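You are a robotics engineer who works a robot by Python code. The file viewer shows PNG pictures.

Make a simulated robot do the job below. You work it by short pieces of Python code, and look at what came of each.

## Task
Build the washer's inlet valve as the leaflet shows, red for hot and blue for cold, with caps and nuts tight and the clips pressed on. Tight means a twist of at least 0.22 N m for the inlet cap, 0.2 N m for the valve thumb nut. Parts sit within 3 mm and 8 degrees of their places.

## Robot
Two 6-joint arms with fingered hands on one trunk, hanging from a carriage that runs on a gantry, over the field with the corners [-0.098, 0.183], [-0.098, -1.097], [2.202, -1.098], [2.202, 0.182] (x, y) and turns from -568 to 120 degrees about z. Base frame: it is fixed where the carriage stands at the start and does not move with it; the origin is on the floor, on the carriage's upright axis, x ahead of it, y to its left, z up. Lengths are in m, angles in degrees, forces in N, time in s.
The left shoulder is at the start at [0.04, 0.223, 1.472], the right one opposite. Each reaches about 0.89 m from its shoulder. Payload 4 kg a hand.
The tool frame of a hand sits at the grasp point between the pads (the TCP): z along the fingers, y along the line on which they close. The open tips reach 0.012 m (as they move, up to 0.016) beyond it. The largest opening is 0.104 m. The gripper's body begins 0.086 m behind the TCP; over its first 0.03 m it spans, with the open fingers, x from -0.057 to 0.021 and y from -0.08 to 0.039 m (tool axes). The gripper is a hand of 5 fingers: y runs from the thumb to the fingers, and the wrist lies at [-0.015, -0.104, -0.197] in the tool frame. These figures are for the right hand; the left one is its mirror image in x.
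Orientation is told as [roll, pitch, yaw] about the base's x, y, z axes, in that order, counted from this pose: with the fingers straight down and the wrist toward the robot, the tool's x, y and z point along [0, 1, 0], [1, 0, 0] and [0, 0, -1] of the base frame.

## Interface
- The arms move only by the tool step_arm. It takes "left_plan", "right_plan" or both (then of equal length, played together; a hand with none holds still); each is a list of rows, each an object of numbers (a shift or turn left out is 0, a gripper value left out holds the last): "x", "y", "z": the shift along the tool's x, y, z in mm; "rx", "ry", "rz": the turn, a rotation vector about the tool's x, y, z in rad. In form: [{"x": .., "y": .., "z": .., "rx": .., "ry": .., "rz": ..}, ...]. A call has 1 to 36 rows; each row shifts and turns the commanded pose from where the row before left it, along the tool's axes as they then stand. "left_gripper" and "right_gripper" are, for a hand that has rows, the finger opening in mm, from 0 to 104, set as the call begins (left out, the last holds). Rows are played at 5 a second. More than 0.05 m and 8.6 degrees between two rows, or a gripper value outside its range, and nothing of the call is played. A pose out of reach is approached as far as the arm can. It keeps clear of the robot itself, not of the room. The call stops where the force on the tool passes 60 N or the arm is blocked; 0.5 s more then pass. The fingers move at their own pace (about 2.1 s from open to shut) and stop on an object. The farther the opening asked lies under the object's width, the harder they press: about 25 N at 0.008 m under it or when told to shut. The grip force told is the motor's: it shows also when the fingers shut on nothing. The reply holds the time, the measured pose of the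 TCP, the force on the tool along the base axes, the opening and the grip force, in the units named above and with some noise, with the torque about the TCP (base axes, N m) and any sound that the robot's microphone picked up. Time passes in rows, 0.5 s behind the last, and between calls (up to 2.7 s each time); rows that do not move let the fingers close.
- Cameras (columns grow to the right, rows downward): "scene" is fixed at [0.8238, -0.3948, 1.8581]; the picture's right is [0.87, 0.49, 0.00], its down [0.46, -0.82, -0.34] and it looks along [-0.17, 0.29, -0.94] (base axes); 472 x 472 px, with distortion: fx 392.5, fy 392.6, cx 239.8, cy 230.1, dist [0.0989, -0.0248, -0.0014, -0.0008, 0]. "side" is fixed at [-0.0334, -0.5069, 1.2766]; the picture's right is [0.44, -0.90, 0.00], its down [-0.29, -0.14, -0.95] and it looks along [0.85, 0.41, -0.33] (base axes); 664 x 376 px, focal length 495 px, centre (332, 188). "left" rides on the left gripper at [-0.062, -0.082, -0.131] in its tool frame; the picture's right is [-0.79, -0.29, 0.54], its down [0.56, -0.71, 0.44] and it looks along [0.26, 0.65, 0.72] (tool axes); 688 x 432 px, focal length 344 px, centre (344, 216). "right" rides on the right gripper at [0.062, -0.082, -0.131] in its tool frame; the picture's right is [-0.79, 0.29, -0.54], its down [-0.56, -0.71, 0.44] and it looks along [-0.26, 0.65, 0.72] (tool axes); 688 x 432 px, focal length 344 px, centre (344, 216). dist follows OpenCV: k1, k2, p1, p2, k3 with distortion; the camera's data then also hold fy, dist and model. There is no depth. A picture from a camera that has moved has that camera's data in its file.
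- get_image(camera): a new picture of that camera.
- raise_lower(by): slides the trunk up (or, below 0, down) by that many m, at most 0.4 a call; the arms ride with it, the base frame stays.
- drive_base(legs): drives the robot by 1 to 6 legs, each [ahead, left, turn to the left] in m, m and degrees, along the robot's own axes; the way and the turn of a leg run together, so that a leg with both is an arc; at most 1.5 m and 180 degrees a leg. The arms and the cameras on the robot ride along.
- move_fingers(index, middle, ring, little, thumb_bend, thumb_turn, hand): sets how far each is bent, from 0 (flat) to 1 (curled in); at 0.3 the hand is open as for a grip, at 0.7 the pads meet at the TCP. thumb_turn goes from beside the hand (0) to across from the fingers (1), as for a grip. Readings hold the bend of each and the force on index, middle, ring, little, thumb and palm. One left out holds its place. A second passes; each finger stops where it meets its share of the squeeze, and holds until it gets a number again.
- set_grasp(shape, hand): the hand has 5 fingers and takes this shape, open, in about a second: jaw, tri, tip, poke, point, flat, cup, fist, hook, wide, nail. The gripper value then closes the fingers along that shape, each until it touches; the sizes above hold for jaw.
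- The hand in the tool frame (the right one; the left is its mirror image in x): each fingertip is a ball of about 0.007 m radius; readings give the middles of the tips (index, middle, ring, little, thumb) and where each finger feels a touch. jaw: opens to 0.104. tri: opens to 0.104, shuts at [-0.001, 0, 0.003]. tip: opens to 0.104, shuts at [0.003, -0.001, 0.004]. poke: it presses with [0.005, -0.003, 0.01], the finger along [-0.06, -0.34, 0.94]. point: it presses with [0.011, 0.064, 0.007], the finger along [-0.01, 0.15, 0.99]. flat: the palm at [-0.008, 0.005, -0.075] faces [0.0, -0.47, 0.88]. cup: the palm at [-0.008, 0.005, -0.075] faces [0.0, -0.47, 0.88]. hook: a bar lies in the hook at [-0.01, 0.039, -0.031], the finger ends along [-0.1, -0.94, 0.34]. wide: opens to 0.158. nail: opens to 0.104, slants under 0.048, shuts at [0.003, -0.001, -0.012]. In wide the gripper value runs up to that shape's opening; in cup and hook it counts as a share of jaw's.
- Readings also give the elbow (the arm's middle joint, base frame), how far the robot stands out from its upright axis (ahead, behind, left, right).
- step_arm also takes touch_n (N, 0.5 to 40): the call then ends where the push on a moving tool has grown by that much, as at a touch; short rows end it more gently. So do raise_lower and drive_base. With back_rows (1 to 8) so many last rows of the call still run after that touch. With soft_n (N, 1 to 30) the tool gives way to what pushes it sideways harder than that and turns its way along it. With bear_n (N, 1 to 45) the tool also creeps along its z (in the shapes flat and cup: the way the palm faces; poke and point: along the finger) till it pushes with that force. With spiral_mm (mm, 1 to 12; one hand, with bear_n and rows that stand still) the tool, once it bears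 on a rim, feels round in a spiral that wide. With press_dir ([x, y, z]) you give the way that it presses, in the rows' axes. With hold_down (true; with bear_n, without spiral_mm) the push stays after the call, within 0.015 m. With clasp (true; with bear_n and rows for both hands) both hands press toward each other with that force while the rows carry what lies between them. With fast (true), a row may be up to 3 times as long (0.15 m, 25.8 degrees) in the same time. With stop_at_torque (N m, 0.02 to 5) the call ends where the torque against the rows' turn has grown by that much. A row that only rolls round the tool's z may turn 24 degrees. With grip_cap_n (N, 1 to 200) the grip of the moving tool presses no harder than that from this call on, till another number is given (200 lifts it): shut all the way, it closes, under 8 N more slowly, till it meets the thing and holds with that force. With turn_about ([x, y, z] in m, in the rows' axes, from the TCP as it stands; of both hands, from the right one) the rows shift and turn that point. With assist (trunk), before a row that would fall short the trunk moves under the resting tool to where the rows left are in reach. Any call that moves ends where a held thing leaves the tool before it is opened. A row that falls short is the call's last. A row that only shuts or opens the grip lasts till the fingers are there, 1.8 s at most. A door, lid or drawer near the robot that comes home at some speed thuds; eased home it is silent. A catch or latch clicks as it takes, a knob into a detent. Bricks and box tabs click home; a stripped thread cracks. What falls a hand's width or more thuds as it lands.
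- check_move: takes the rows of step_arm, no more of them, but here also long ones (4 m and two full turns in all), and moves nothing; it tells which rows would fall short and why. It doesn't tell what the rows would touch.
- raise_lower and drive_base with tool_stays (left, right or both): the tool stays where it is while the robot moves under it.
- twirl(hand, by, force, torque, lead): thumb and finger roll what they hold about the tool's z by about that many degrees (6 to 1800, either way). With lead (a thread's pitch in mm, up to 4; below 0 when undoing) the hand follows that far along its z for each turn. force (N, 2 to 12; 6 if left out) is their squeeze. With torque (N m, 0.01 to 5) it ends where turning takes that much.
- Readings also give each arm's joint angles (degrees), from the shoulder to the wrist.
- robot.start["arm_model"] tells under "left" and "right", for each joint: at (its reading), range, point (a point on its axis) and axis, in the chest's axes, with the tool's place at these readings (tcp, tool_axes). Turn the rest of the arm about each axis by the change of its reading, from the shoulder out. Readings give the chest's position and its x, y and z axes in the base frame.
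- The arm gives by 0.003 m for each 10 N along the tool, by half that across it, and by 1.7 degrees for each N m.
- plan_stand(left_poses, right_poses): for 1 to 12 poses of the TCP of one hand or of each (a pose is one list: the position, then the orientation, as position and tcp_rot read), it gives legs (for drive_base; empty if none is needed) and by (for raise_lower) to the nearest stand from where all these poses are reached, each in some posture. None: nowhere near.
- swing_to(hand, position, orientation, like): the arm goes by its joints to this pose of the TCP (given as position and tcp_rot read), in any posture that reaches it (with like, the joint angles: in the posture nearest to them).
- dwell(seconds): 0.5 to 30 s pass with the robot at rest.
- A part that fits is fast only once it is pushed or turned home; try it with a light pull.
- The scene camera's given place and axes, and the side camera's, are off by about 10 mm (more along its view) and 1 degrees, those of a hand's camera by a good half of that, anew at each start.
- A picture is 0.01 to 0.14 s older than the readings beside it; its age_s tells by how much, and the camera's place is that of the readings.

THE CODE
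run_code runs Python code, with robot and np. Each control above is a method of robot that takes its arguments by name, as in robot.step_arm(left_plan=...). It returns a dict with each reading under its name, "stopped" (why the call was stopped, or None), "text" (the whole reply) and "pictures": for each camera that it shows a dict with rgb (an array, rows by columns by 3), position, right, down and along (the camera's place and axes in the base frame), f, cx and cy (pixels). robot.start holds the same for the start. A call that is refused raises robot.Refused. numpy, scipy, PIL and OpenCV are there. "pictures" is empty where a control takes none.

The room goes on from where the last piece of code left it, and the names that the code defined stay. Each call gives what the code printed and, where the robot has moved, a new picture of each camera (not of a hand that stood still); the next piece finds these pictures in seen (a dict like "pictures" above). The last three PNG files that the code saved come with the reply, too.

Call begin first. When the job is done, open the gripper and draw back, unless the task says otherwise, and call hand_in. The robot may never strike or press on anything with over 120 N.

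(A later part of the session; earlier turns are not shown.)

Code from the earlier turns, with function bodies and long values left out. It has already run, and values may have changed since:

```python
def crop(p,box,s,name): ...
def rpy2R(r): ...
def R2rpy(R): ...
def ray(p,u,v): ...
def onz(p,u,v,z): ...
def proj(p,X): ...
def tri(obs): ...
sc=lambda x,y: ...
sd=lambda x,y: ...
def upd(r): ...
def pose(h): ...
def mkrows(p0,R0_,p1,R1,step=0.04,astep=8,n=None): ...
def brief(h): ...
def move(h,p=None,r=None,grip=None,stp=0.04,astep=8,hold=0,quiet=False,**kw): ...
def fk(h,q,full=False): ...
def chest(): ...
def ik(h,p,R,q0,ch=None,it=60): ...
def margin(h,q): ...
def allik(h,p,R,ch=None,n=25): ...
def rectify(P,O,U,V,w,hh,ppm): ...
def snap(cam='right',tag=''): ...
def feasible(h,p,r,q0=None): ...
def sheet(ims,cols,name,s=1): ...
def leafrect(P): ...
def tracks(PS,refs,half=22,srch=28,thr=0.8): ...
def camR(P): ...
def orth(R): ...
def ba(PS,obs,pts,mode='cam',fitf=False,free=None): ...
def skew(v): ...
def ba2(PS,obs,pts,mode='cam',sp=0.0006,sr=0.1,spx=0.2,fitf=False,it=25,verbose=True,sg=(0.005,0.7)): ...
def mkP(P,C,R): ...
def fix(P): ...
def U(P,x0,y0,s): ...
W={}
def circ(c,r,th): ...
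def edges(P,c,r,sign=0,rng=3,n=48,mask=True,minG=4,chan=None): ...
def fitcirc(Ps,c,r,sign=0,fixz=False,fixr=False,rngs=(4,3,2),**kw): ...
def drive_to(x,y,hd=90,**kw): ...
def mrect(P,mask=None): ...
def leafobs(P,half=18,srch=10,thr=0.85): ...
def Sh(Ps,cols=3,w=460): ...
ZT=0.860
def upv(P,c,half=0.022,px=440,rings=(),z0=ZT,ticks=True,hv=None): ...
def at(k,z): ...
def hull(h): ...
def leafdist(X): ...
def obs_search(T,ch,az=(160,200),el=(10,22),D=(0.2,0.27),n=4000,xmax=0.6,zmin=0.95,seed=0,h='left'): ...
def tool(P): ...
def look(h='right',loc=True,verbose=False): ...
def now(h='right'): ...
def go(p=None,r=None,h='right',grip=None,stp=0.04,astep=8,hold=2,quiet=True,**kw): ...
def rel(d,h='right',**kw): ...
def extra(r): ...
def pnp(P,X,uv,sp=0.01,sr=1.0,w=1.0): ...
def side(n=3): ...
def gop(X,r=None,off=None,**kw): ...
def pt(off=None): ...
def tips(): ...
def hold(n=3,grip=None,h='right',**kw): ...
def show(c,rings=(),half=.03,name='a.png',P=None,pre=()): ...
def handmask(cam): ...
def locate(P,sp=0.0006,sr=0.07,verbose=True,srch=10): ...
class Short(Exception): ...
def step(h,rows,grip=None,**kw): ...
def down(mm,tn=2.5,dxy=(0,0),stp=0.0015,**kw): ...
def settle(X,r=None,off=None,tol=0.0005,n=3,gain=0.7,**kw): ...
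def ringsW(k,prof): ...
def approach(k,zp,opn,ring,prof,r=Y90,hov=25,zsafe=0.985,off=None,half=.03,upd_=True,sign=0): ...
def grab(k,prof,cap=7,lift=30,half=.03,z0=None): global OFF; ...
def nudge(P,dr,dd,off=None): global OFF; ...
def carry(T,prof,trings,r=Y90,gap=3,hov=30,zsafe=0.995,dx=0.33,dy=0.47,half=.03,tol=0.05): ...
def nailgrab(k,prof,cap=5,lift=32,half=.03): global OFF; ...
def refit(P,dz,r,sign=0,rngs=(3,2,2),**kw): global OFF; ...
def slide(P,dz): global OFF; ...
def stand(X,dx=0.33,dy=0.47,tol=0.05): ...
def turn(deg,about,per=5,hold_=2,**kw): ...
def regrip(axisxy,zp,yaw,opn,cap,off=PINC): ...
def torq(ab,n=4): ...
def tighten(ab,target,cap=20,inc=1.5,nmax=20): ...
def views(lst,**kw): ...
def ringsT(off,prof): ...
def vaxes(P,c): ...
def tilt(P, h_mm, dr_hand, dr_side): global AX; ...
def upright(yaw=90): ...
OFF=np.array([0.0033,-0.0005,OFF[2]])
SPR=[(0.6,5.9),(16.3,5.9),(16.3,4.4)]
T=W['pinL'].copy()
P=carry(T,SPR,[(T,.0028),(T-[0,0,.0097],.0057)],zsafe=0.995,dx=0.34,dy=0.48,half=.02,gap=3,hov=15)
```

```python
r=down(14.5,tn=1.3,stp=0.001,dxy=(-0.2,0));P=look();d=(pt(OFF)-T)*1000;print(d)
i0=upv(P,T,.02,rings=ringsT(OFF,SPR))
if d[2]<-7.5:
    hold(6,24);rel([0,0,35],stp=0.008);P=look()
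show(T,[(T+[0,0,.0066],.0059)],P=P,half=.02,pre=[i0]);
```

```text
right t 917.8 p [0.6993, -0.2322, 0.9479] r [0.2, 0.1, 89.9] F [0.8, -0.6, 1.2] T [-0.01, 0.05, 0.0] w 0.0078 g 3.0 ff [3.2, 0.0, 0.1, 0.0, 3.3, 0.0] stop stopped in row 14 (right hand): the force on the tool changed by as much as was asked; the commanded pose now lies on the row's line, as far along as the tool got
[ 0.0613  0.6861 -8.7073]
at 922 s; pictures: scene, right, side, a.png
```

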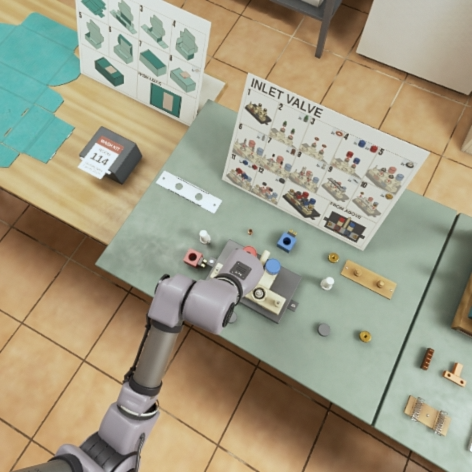

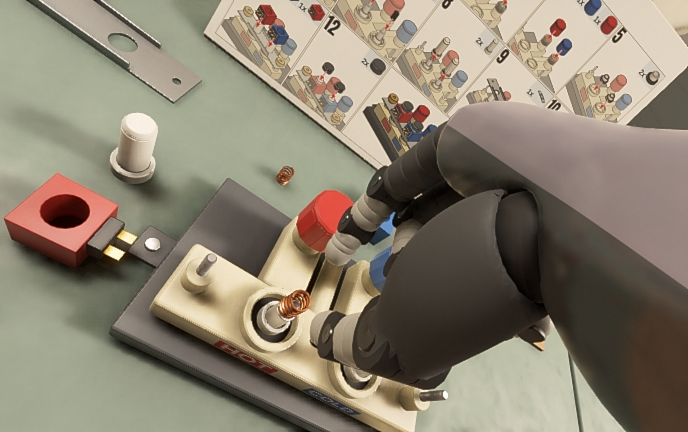

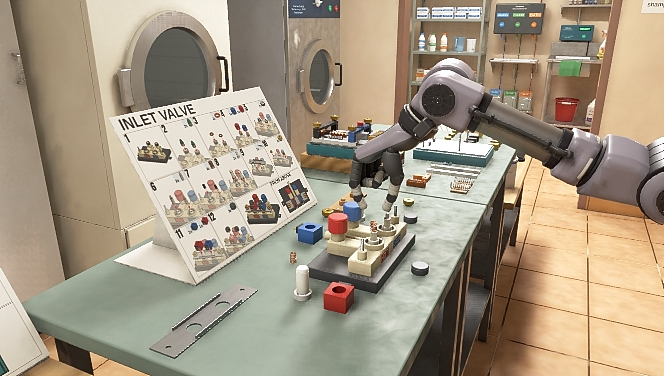

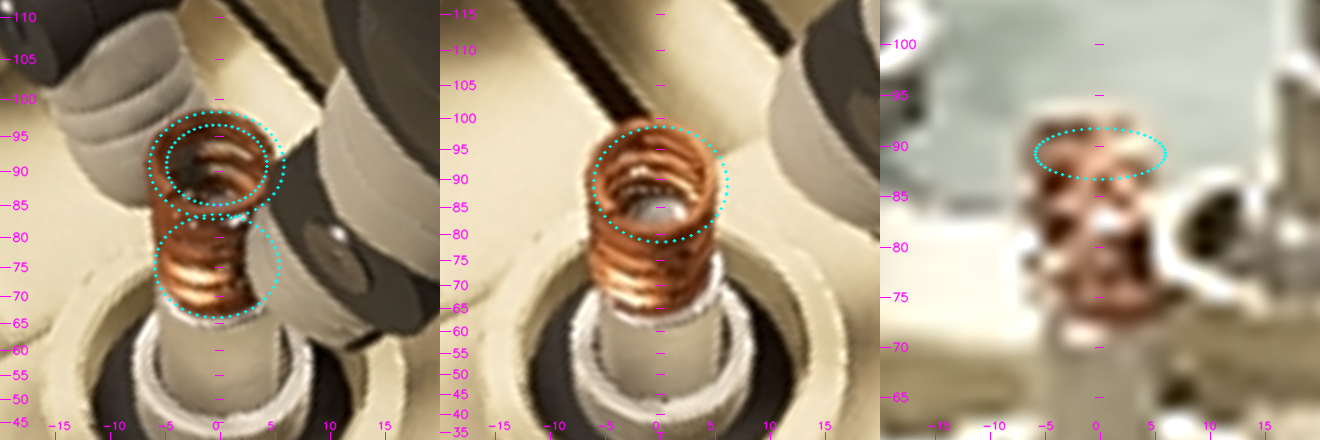

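```python
go([0.70,-0.233,0.995]);stand(W['sprB'],dx=0.34,dy=0.50);look()
approach('sprB',11.5,24,(16.3,5.9),SPR,r=[0,0,75],zsafe=0.99,half=.02,upd_=True);brief('right')
Q=side();crop(Q,(240,130,400,290),6,'c.png')
```

```text
base [0.3202, -0.5967, 1.4142] None
fit shift [-0.92  0.22 -0.  ] res 0.55
settled err mm [-0.17 -0.14  0.5 ] rpy [-0.03  0.1  74.91]
settled err mm [-0.05 -0.05  0.11] rpy [ 0.    0.09 74.99]
(array([0.0068, 0.0193, 0.0036]), array([-0.0007, -0.0201,  0.0031]))
right t 932.5 p [0.6641, -0.0953, 0.8745] r [0.0, 0.1, 74.9] F [-0.2, 0.0, -0.3] T [0.0, 0.01, 0.01] w 0.0234 g 0.0 ff [0.0, 0.1, 0.0, 0.1, 0.0, 0.1] stop None
at 932 s; pictures: scene, right, left, side, a.png, c.png
```

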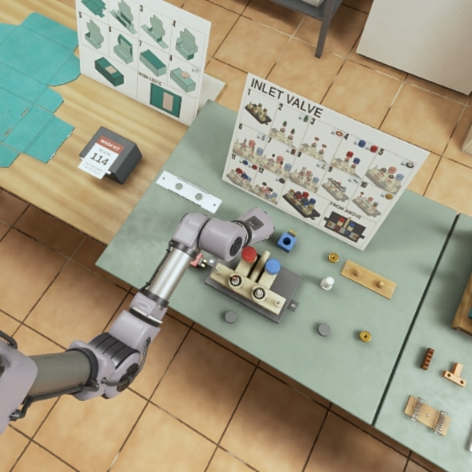

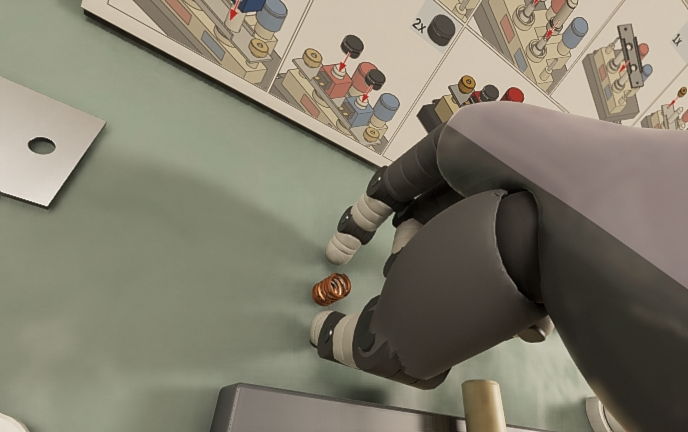

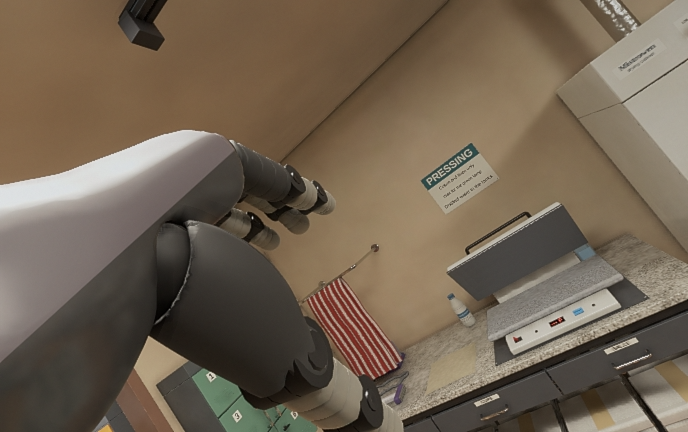

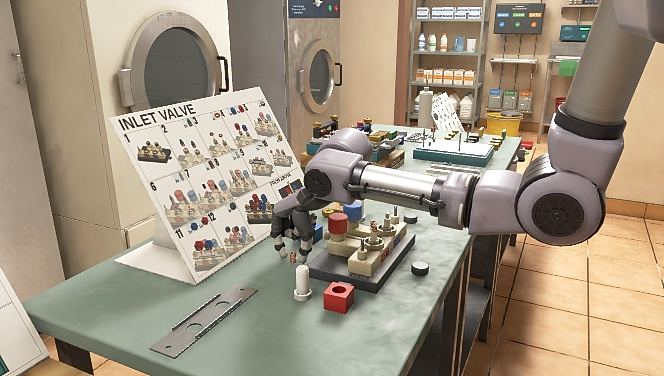

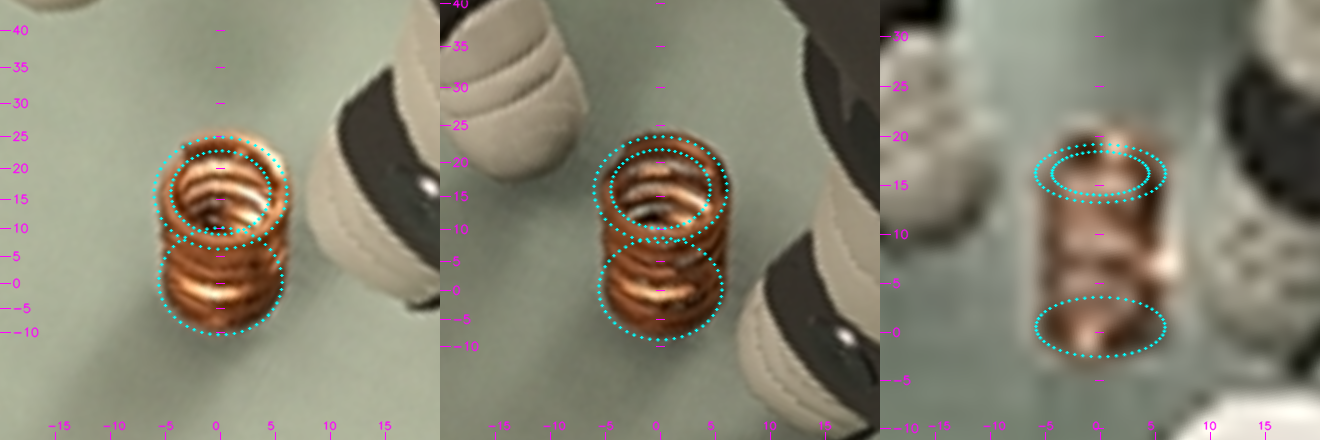

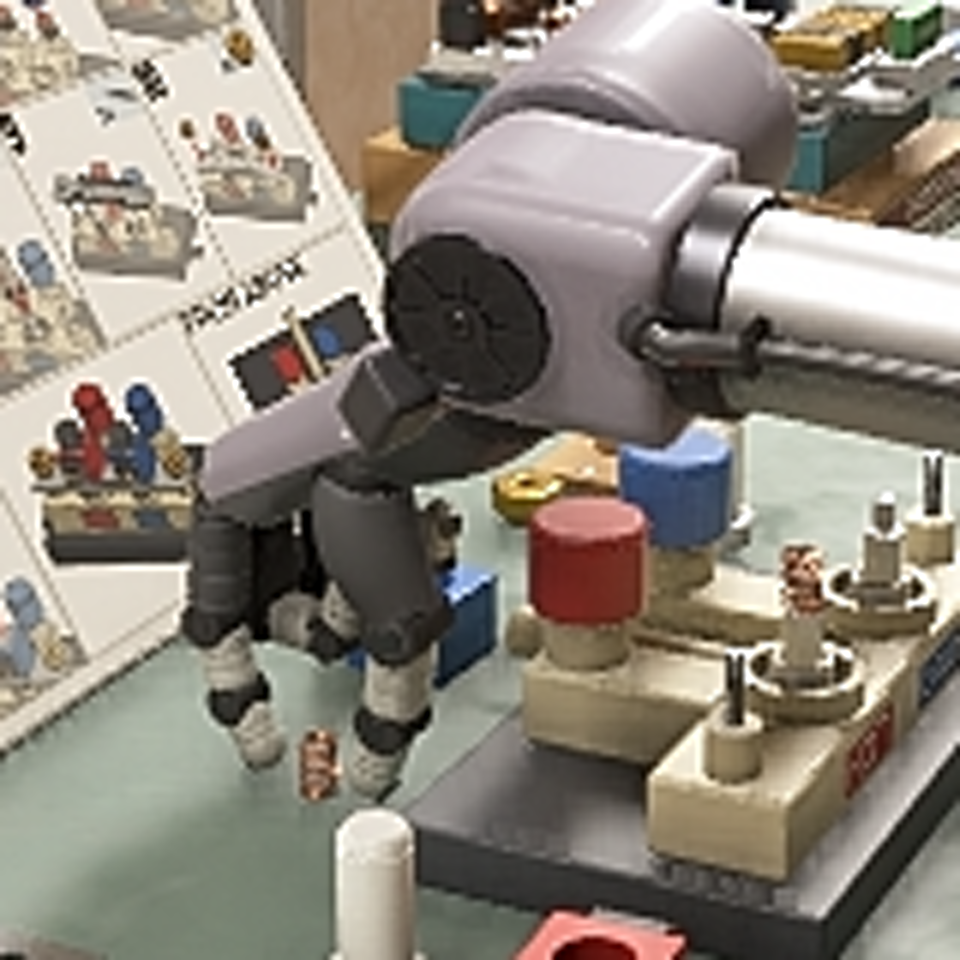

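```python
W['sprB'][:2]+=[0.0006,0.0]
P=grab('sprB',SPR,cap=5,half=.02)
T=W['pinR'].copy()
P=carry(T,SPR,[(T,.0028),(T-[0,0,.0097],.0057)],zsafe=0.997,dx=0.34,dy=0.48,half=.02,gap=3,hov=15)
```

```text
right t 934.6 p [0.664, -0.0952, 0.8745] r [0.0, 0.1, 74.9] F [0.2, -0.4, 0.5] T [-0.02, 0.01, -0.01] w 0.0062 g 5.2 ff [5.0, 0.1, 0.1, 0.0, 5.0, 0.0] stop None
(array([0.0061, 0.0087, 0.0037]), array([-0.0006, -0.013 ,  0.004 ])) ['right_touch: [[0.004, 0.004, 0.0038], -, -, -, [0.0014, -0.0075, 0.0031]]']
OFF [ 0.0026 -0.0006  0.0152]
right t 935.9 p [0.6634, -0.0967, 0.9046] r [0.0, 0.1, 74.9] F [-0.9, -1.0, 0.4] T [-0.01, 0.03, 0.06] w 0.0062 g 4.8 ff [5.1, 0.1, 0.0, 0.1, 5.0, 0.0] stop None
base [0.3203, -0.716, 1.4148] None
base [0.4176, -0.7119, 1.4148] None
loc n 58 2 d [-0.17 -0.69  0.15] [ 0.06 -0.03 -0.04]
settled err mm [-0.59  0.66 -0.71] rpy [ 0.15 -0.06 90.03]
settled err mm [ 0.22  0.21 -0.25] rpy [ 0.18 -0.06 90.04]
right t 946.5 p [0.762, -0.2344, 0.96] r [0.2, 0.1, 90.0] F [0.2, -0.4, 0.4] T [-0.06, -0.04, 0.03] w 0.0054 g 5.3 ff [5.4, 0.0, 0.1, 0.0, 5.4, 0.0] stop None
at 947 s; pictures: scene, right, left, side, b.png, a.png
```

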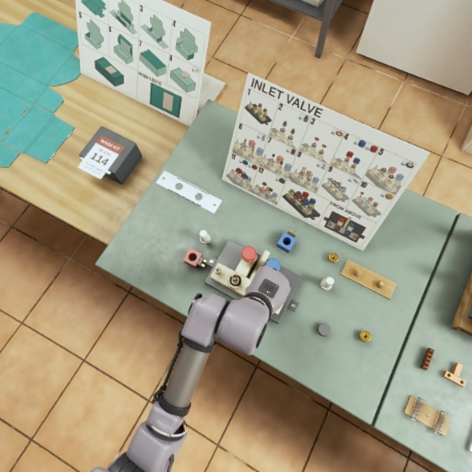

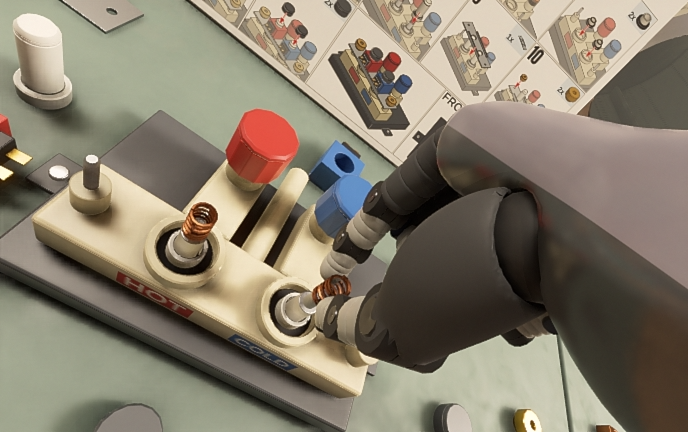

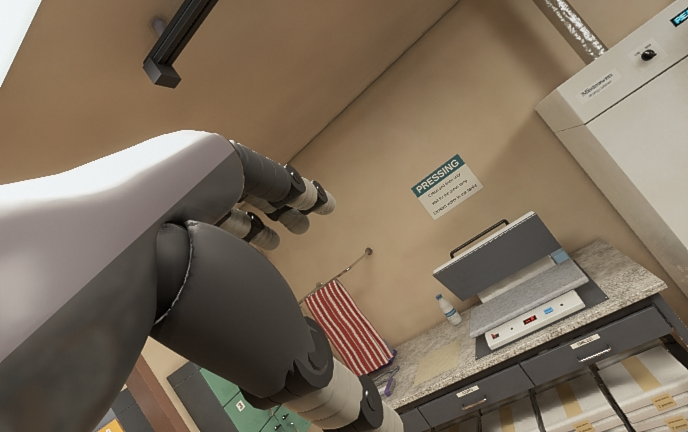

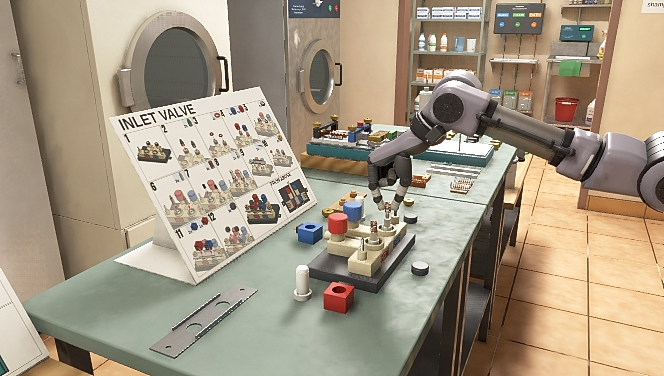

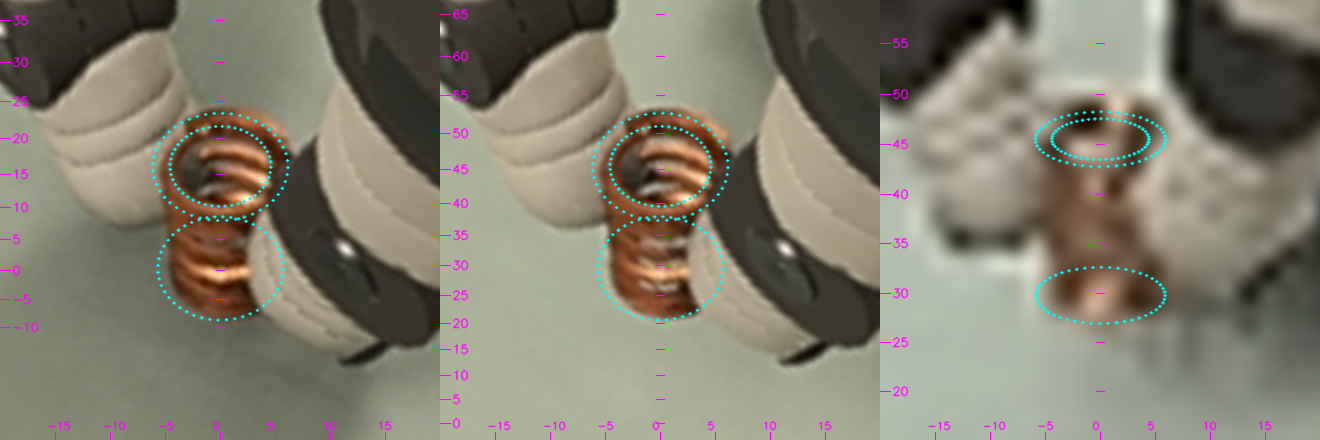

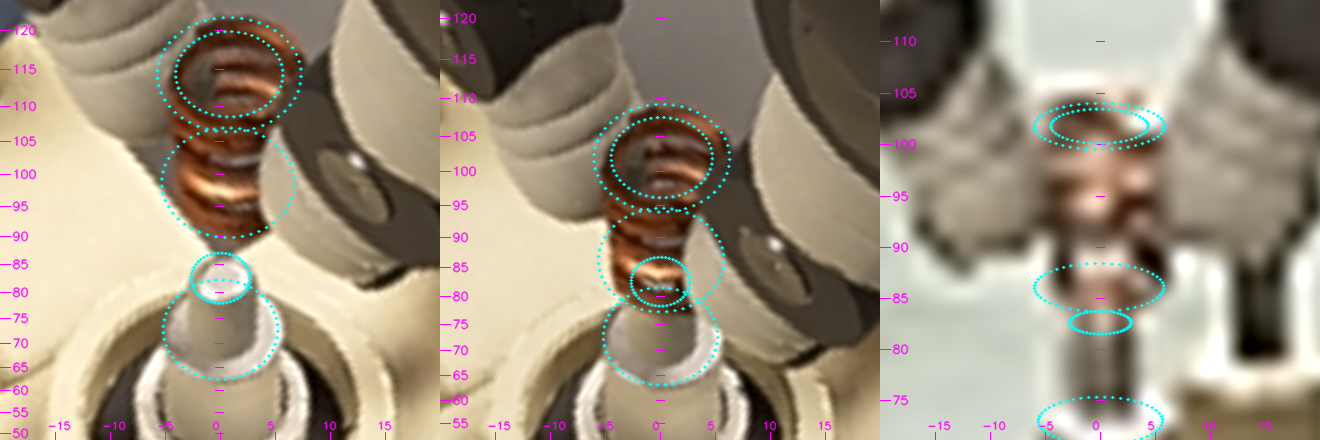

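```python
nudge(P,0.8,0.3);settle(T+[0,0.0003,.002],None,OFF,tol=0.0004,n=2)
r=down(13.5,tn=1.3,stp=0.001);P=look();d=(pt(OFF)-T)*1000;print(d)
if d[2]<-7.5:
    hold(6,24);rel([0,0,40],stp=0.008);P=look()
    VR=[P]+views([([0.80,-0.245,0.995],[0,0,90]),([0.79,-0.26,0.995],[0,0,60]),([0.78,-0.19,1.0],[0,0,120]),([0.74,-0.22,1.0],[0,0,90])])
    for k in 'LR':
        c,rr,e,n=fitcirc(VR,W['pin'+k]+[0,0.0005,.0072],.0059,0,fixz=True,rngs=(3,2,2));print(k,(c-W['seat'+k])*1000,rr,e,n);W['spr'+k]=c
    Q=side()
    sheet([upv(P,W['spr'+k]-[0,0,.012],.024,rings=[(W['spr'+k],.0059),(W['pin'+k]-[0,0,.0097],.0057)]) for k in 'LR' for P in(VR[1],VR[3],Q)],3,'a.png')
```

```text
OFF [ 0.0021 -0.0013  0.0152]
settled err mm [ 0.28  0.4  -0.17] rpy [ 0.18 -0.09 90.07]
right t 951.0 p [0.761, -0.2331, 0.9496] r [0.2, 0.1, 90.0] F [1.7, -0.5, 0.9] T [0.0, -0.01, 0.03] w 0.0028 g 4.6 ff [5.2, 0.0, 0.0, 0.0, 5.3, 0.1] stop stopped in row 13 (right hand): the force on the tool changed by as much as was asked; the commanded pose now lies on the row's line, as far along as the tool got
[-0.48    0.1334 -8.3043]
L [-1.2867 -0.2178 36.4119] 0.005641464517903741 0.2627603778655174 5
R [-0.2968 -0.5518 36.3403] 0.005599767334372595 0.5562827109331295 4
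at 962 s; pictures: scene, right, side, a.png
```

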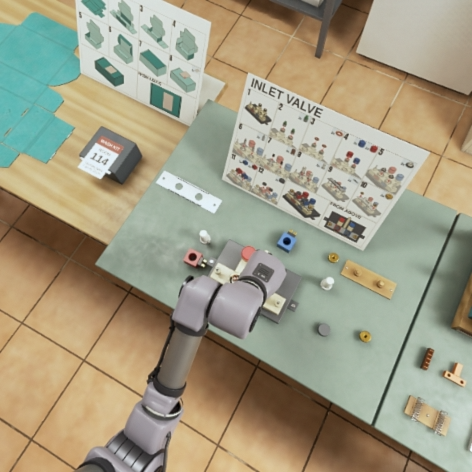

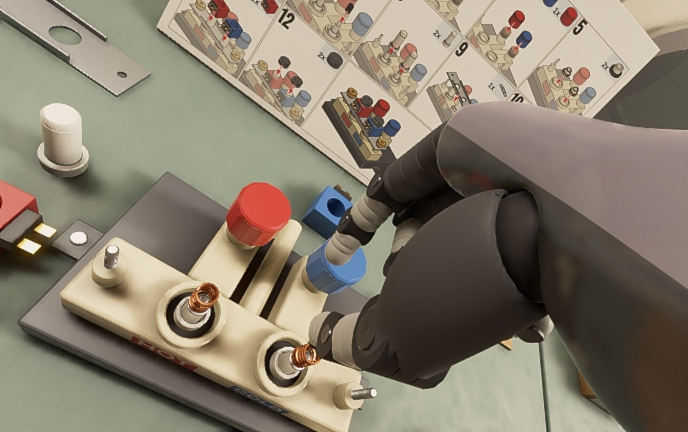

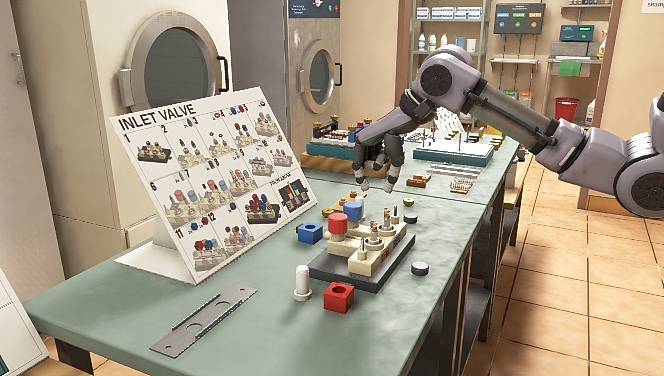

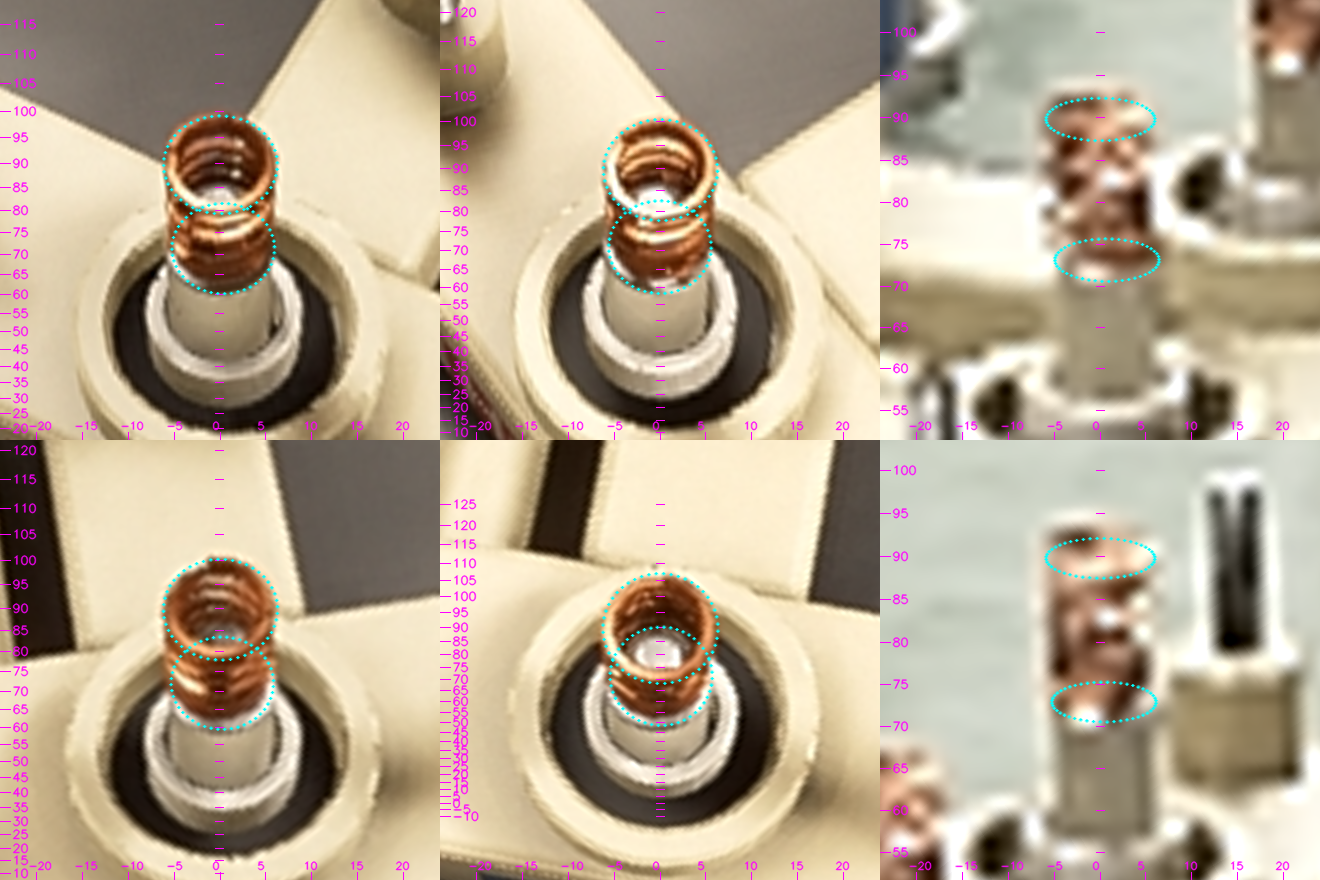

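```python
TUB=[(0,13.5),(8,13.5),(51.5,8.3)]
stand(W['tubeA'],dx=0.34,dy=0.48);look()
approach('tubeA',35,34,(51.5,8.3),TUB,zsafe=0.99,half=.035,hov=32,off=np.array([0.0036,-0.0005,0.0036]));brief('right')
```

```text
base [0.2271, -0.7126, 1.4141] None
base [0.2239, -0.6491, 1.415] None
fit shift [ 0.2   0.32 -0.  ] res 0.24
settled err mm [ 0.3   0.05 -0.59] rpy [ 0.02 -0.12 89.72]
settled err mm [ 0.06  0.17 -0.5 ] rpy [ 0.05 -0.13 89.76]
(array([0.0081, 0.0228, 0.0052]), array([-0.0001, -0.025 ,  0.0028]))
right t 972.6 p [0.568, -0.1686, 0.8982] r [0.0, -0.1, 89.8] F [0.0, 0.2, 0.0] T [0.01, 0.04, 0.02] w 0.0303 g 0.0 ff [0.0, 0.0, 0.1, 0.1, 0.1, 0.0] stop None
at 973 s; pictures: scene, right, left, side, a.png
```

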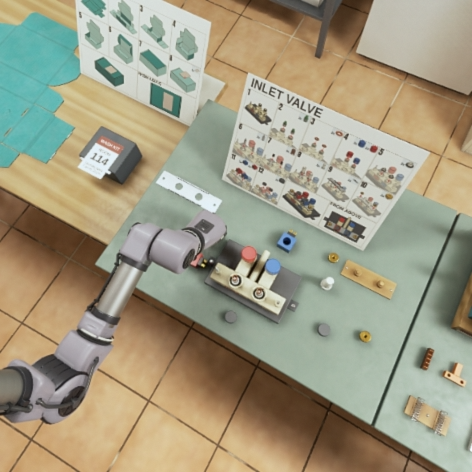

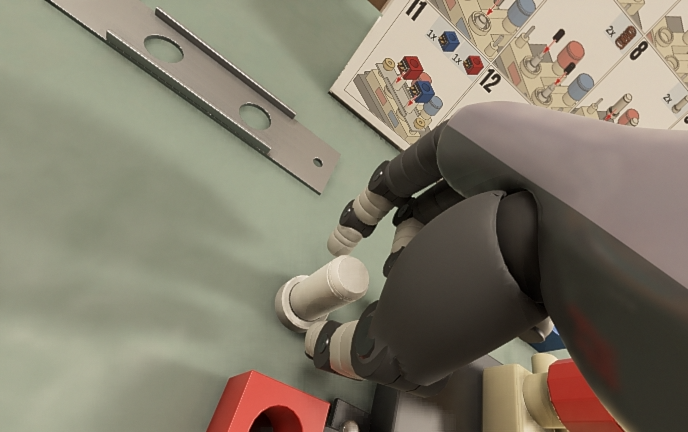

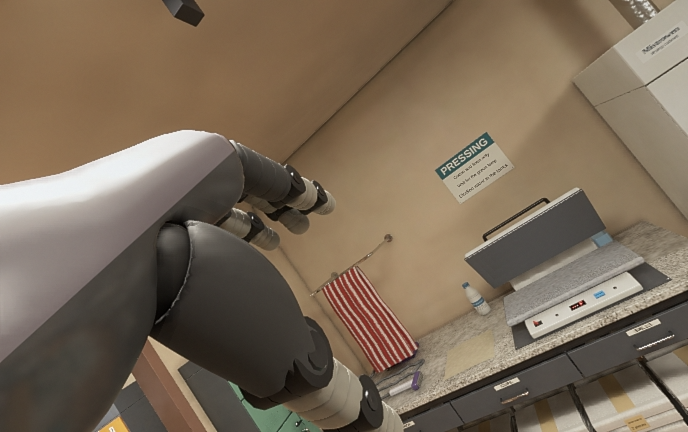

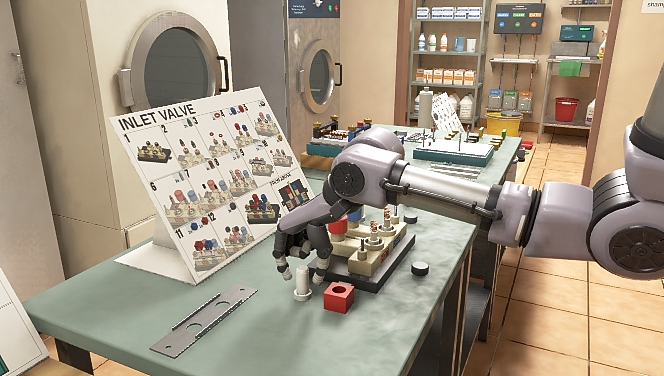

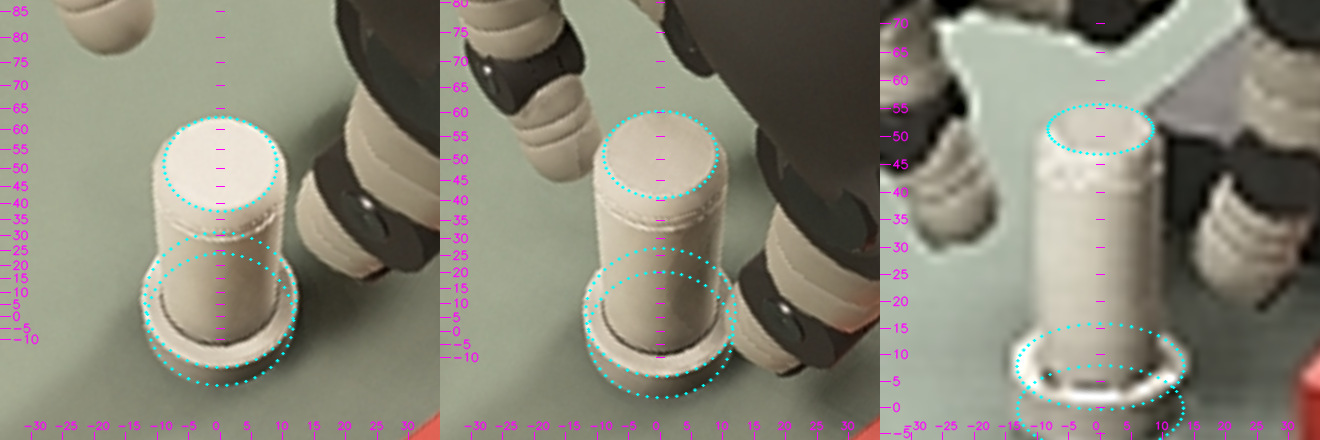

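```python
P=grab('tubeA',TUB,cap=7,half=.035)
T=W['sprL'].copy()
P=carry(T,TUB,[(T,.0059)],zsafe=1.015,dx=0.34,dy=0.48,half=.035,gap=6,hov=18)
show(T+[0,0,.028],ringsT(OFF,TUB)+[(T,.0059)],P=P,half=.038,name='c.png');
```

```text
right t 975.0 p [0.5679, -0.1686, 0.8982] r [0.0, -0.1, 89.8] F [0.2, -0.5, 0.3] T [0.0, 0.02, 0.03] w 0.0134 g 6.9 ff [7.4, 0.0, 0.0, 0.0, 7.4, 0.0] stop None
(array([0.0074, 0.0128, 0.0044]), array([-0.0009, -0.0149,  0.0032])) ['right_touch: [[0.0064, 0.0072, 0.0035], -, -, -, [0.0005, -0.0096, 0.0029]]']
OFF [ 0.0036 -0.0007  0.0381]
right t 976.5 p [0.5691, -0.1678, 0.928] r [0.0, -0.1, 89.8] F [-0.1, -0.7, -0.6] T [0.02, 0.02, 0.02] w 0.0134 g 7.6 ff [7.6, 0.0, 0.1, 0.0, 7.5, 0.0] stop None
base [0.2231, -0.7141, 1.4142] None
base [0.352, -0.7146, 1.4148] None
loc n 76 1 d [-0.38  0.01  0.44] [ 0.09 -0.02 -0.07]
settled err mm [ 0.07  0.4  -0.53] rpy [ 0.06  0.08 90.09]
settled err mm [ 0.4  -0.02  0.1 ] rpy [ 0.07  0.06 90.12]
right t 984.1 p [0.6977, -0.2339, 0.9939] r [0.1, 0.2, 90.2] F [-0.1, -0.1, -0.1] T [0.0, 0.0, -0.01] w 0.0121 g 7.1 ff [6.8, 0.0, 0.0, 0.0, 6.8, 0.1] stop None
at 984 s; pictures: scene, right, left, side, b.png, a.png, c.png
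```

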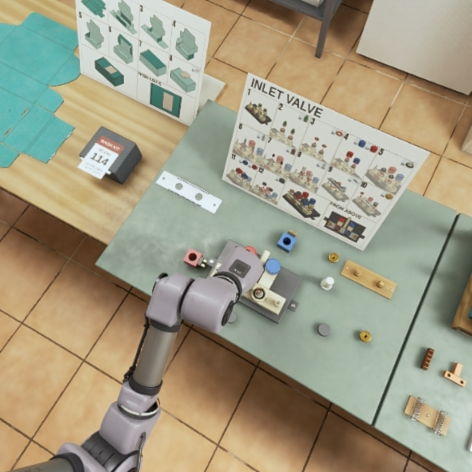

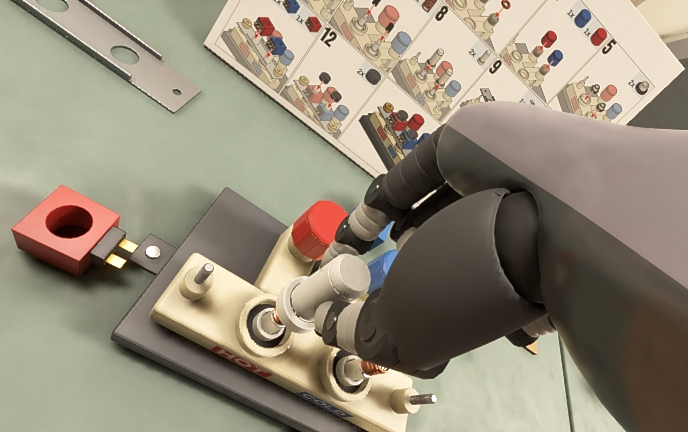

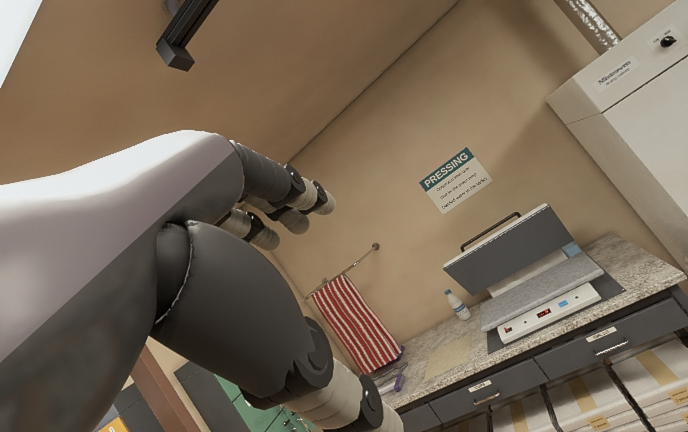

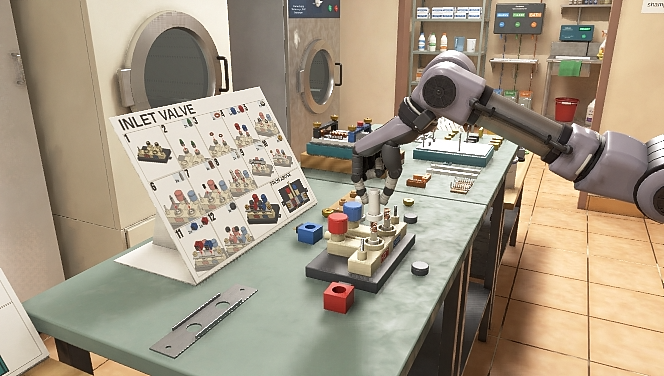

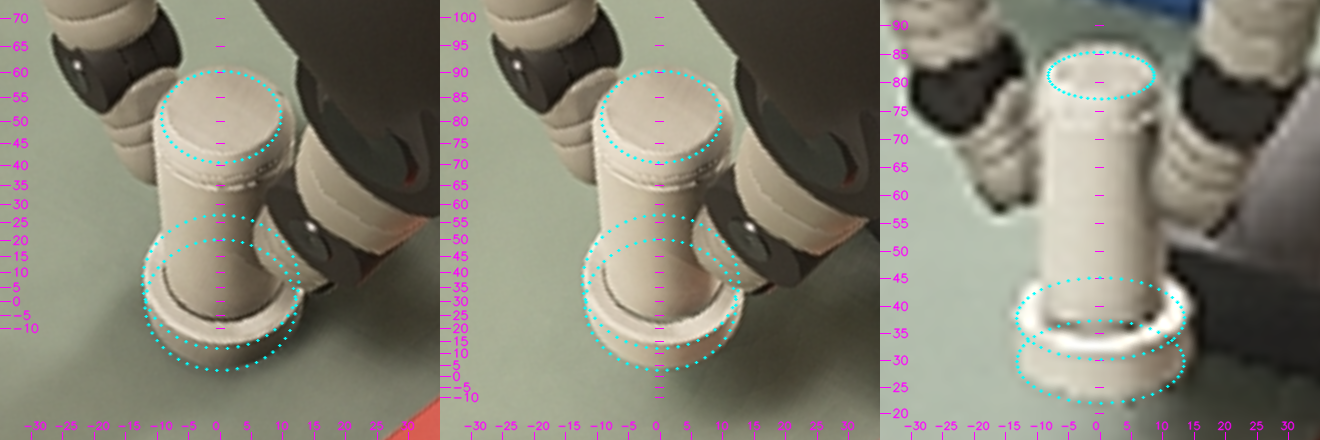

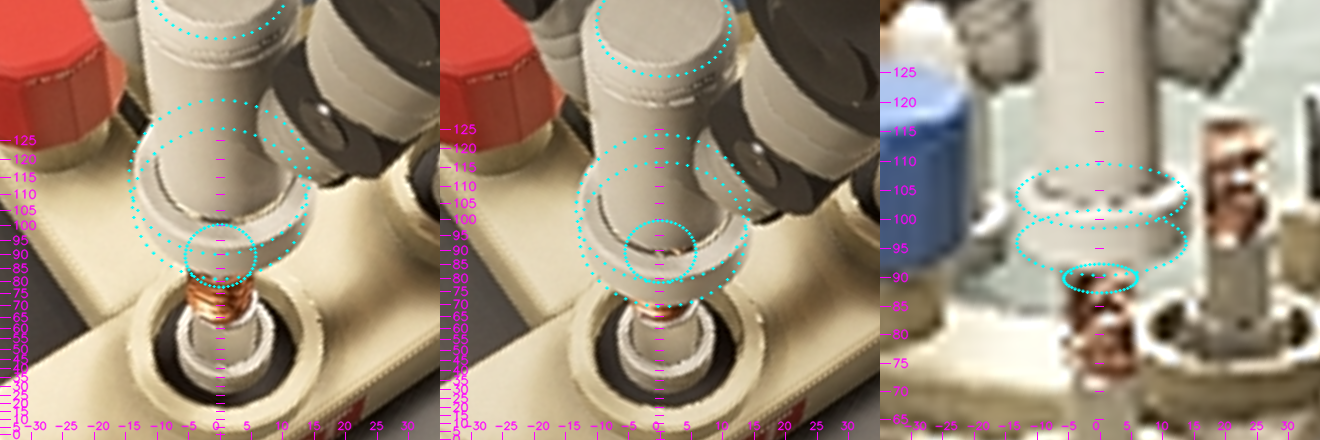

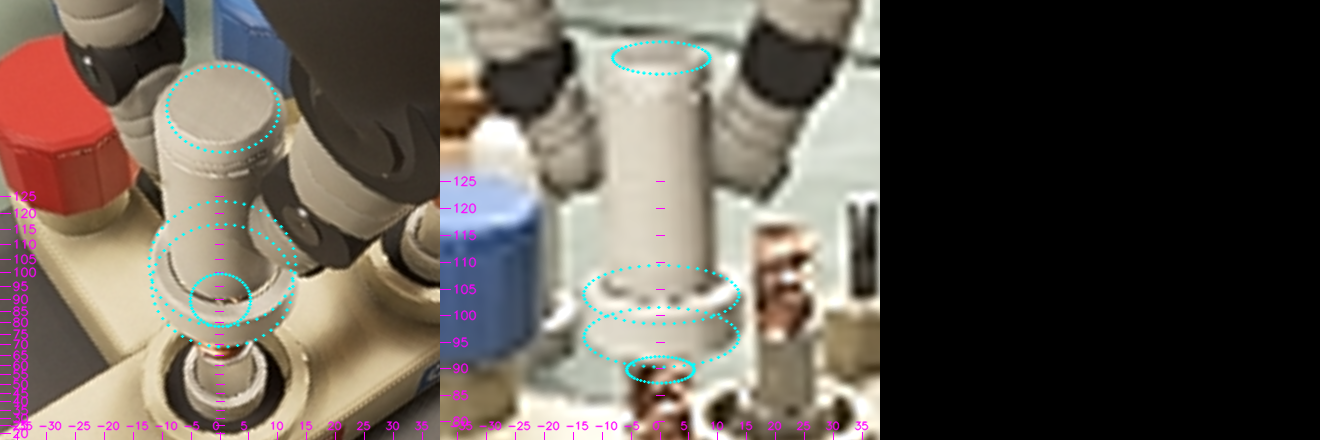

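```python
T=W['seatL'].copy()
r=down(33,tn=1.3,stp=0.0012,dxy=(0,-0.1));P=look();d=(pt(OFF)-T)*1000;print(d);brief('right')
show(T+[0,0,.02],ringsT(OFF,TUB)+[(T,.0145)],P=P,half=.035);
```

```text
[-1.6331 -0.1901  8.4999]
right t 990.1 p [0.6976, -0.2333, 0.9591] r [0.1, 0.2, 90.2] F [-0.1, 0.5, 0.5] T [0.01, 0.01, -0.03] w 0.0129 g 7.1 ff [7.2, 0.1, 0.0, 0.0, 7.2, 0.0] stop None
at 990 s; pictures: scene, right, side, a.png
```

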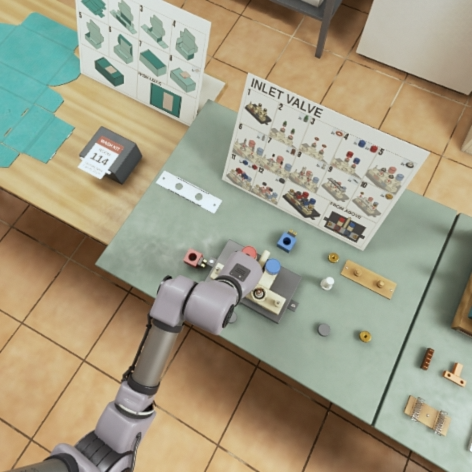

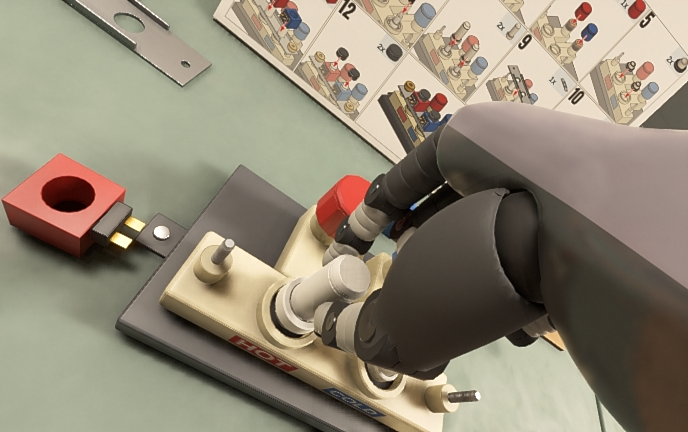

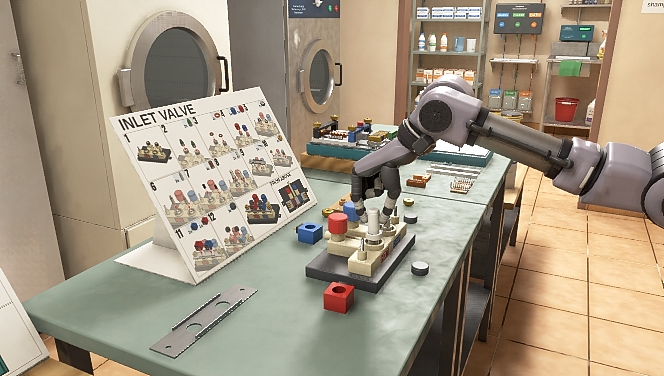

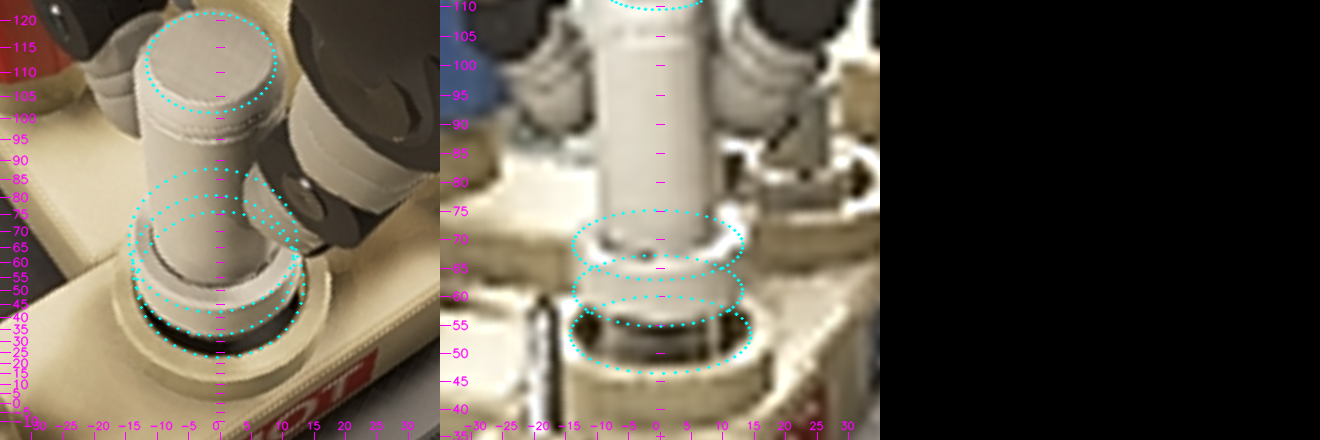

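```python
rel([1.1,-0.1,-1.5]);look();print((pt(OFF)-T)*1000)
r=down(15,tn=1.5,stp=0.001);P=look();d=(pt(OFF)-T)*1000;print(d);brief('right')
show(T+[0,0,.02],ringsT(OFF,TUB)+[(T,.0145)],P=P,half=.035);
```

```text
[-0.2249 -0.6157  7.1069]
right t 994.5 p [0.6995, -0.2339, 0.9465] r [0.1, 0.2, 90.2] F [0.1, 0.9, 1.0] T [0.0, 0.03, 0.01] w 0.0132 g 7.7 ff [7.4, 0.1, 0.1, 0.0, 7.4, 0.1] stop stopped in row 16 (right hand): the force on the tool changed by as much as was asked; the commanded pose now lies on the row's line, as far along as the tool got
[-0.1222 -0.2149 -4.3589]
right t 994.5 p [0.6995, -0.2339, 0.9465] r [0.1, 0.2, 90.2] F [0.1, 0.9, 1.0] T [0.0, 0.03, 0.01] w 0.0132 g 7.7 ff [7.4, 0.1, 0.1, 0.0, 7.4, 0.1] stop None
at 995 s; pictures: scene, right, side, a.png
```

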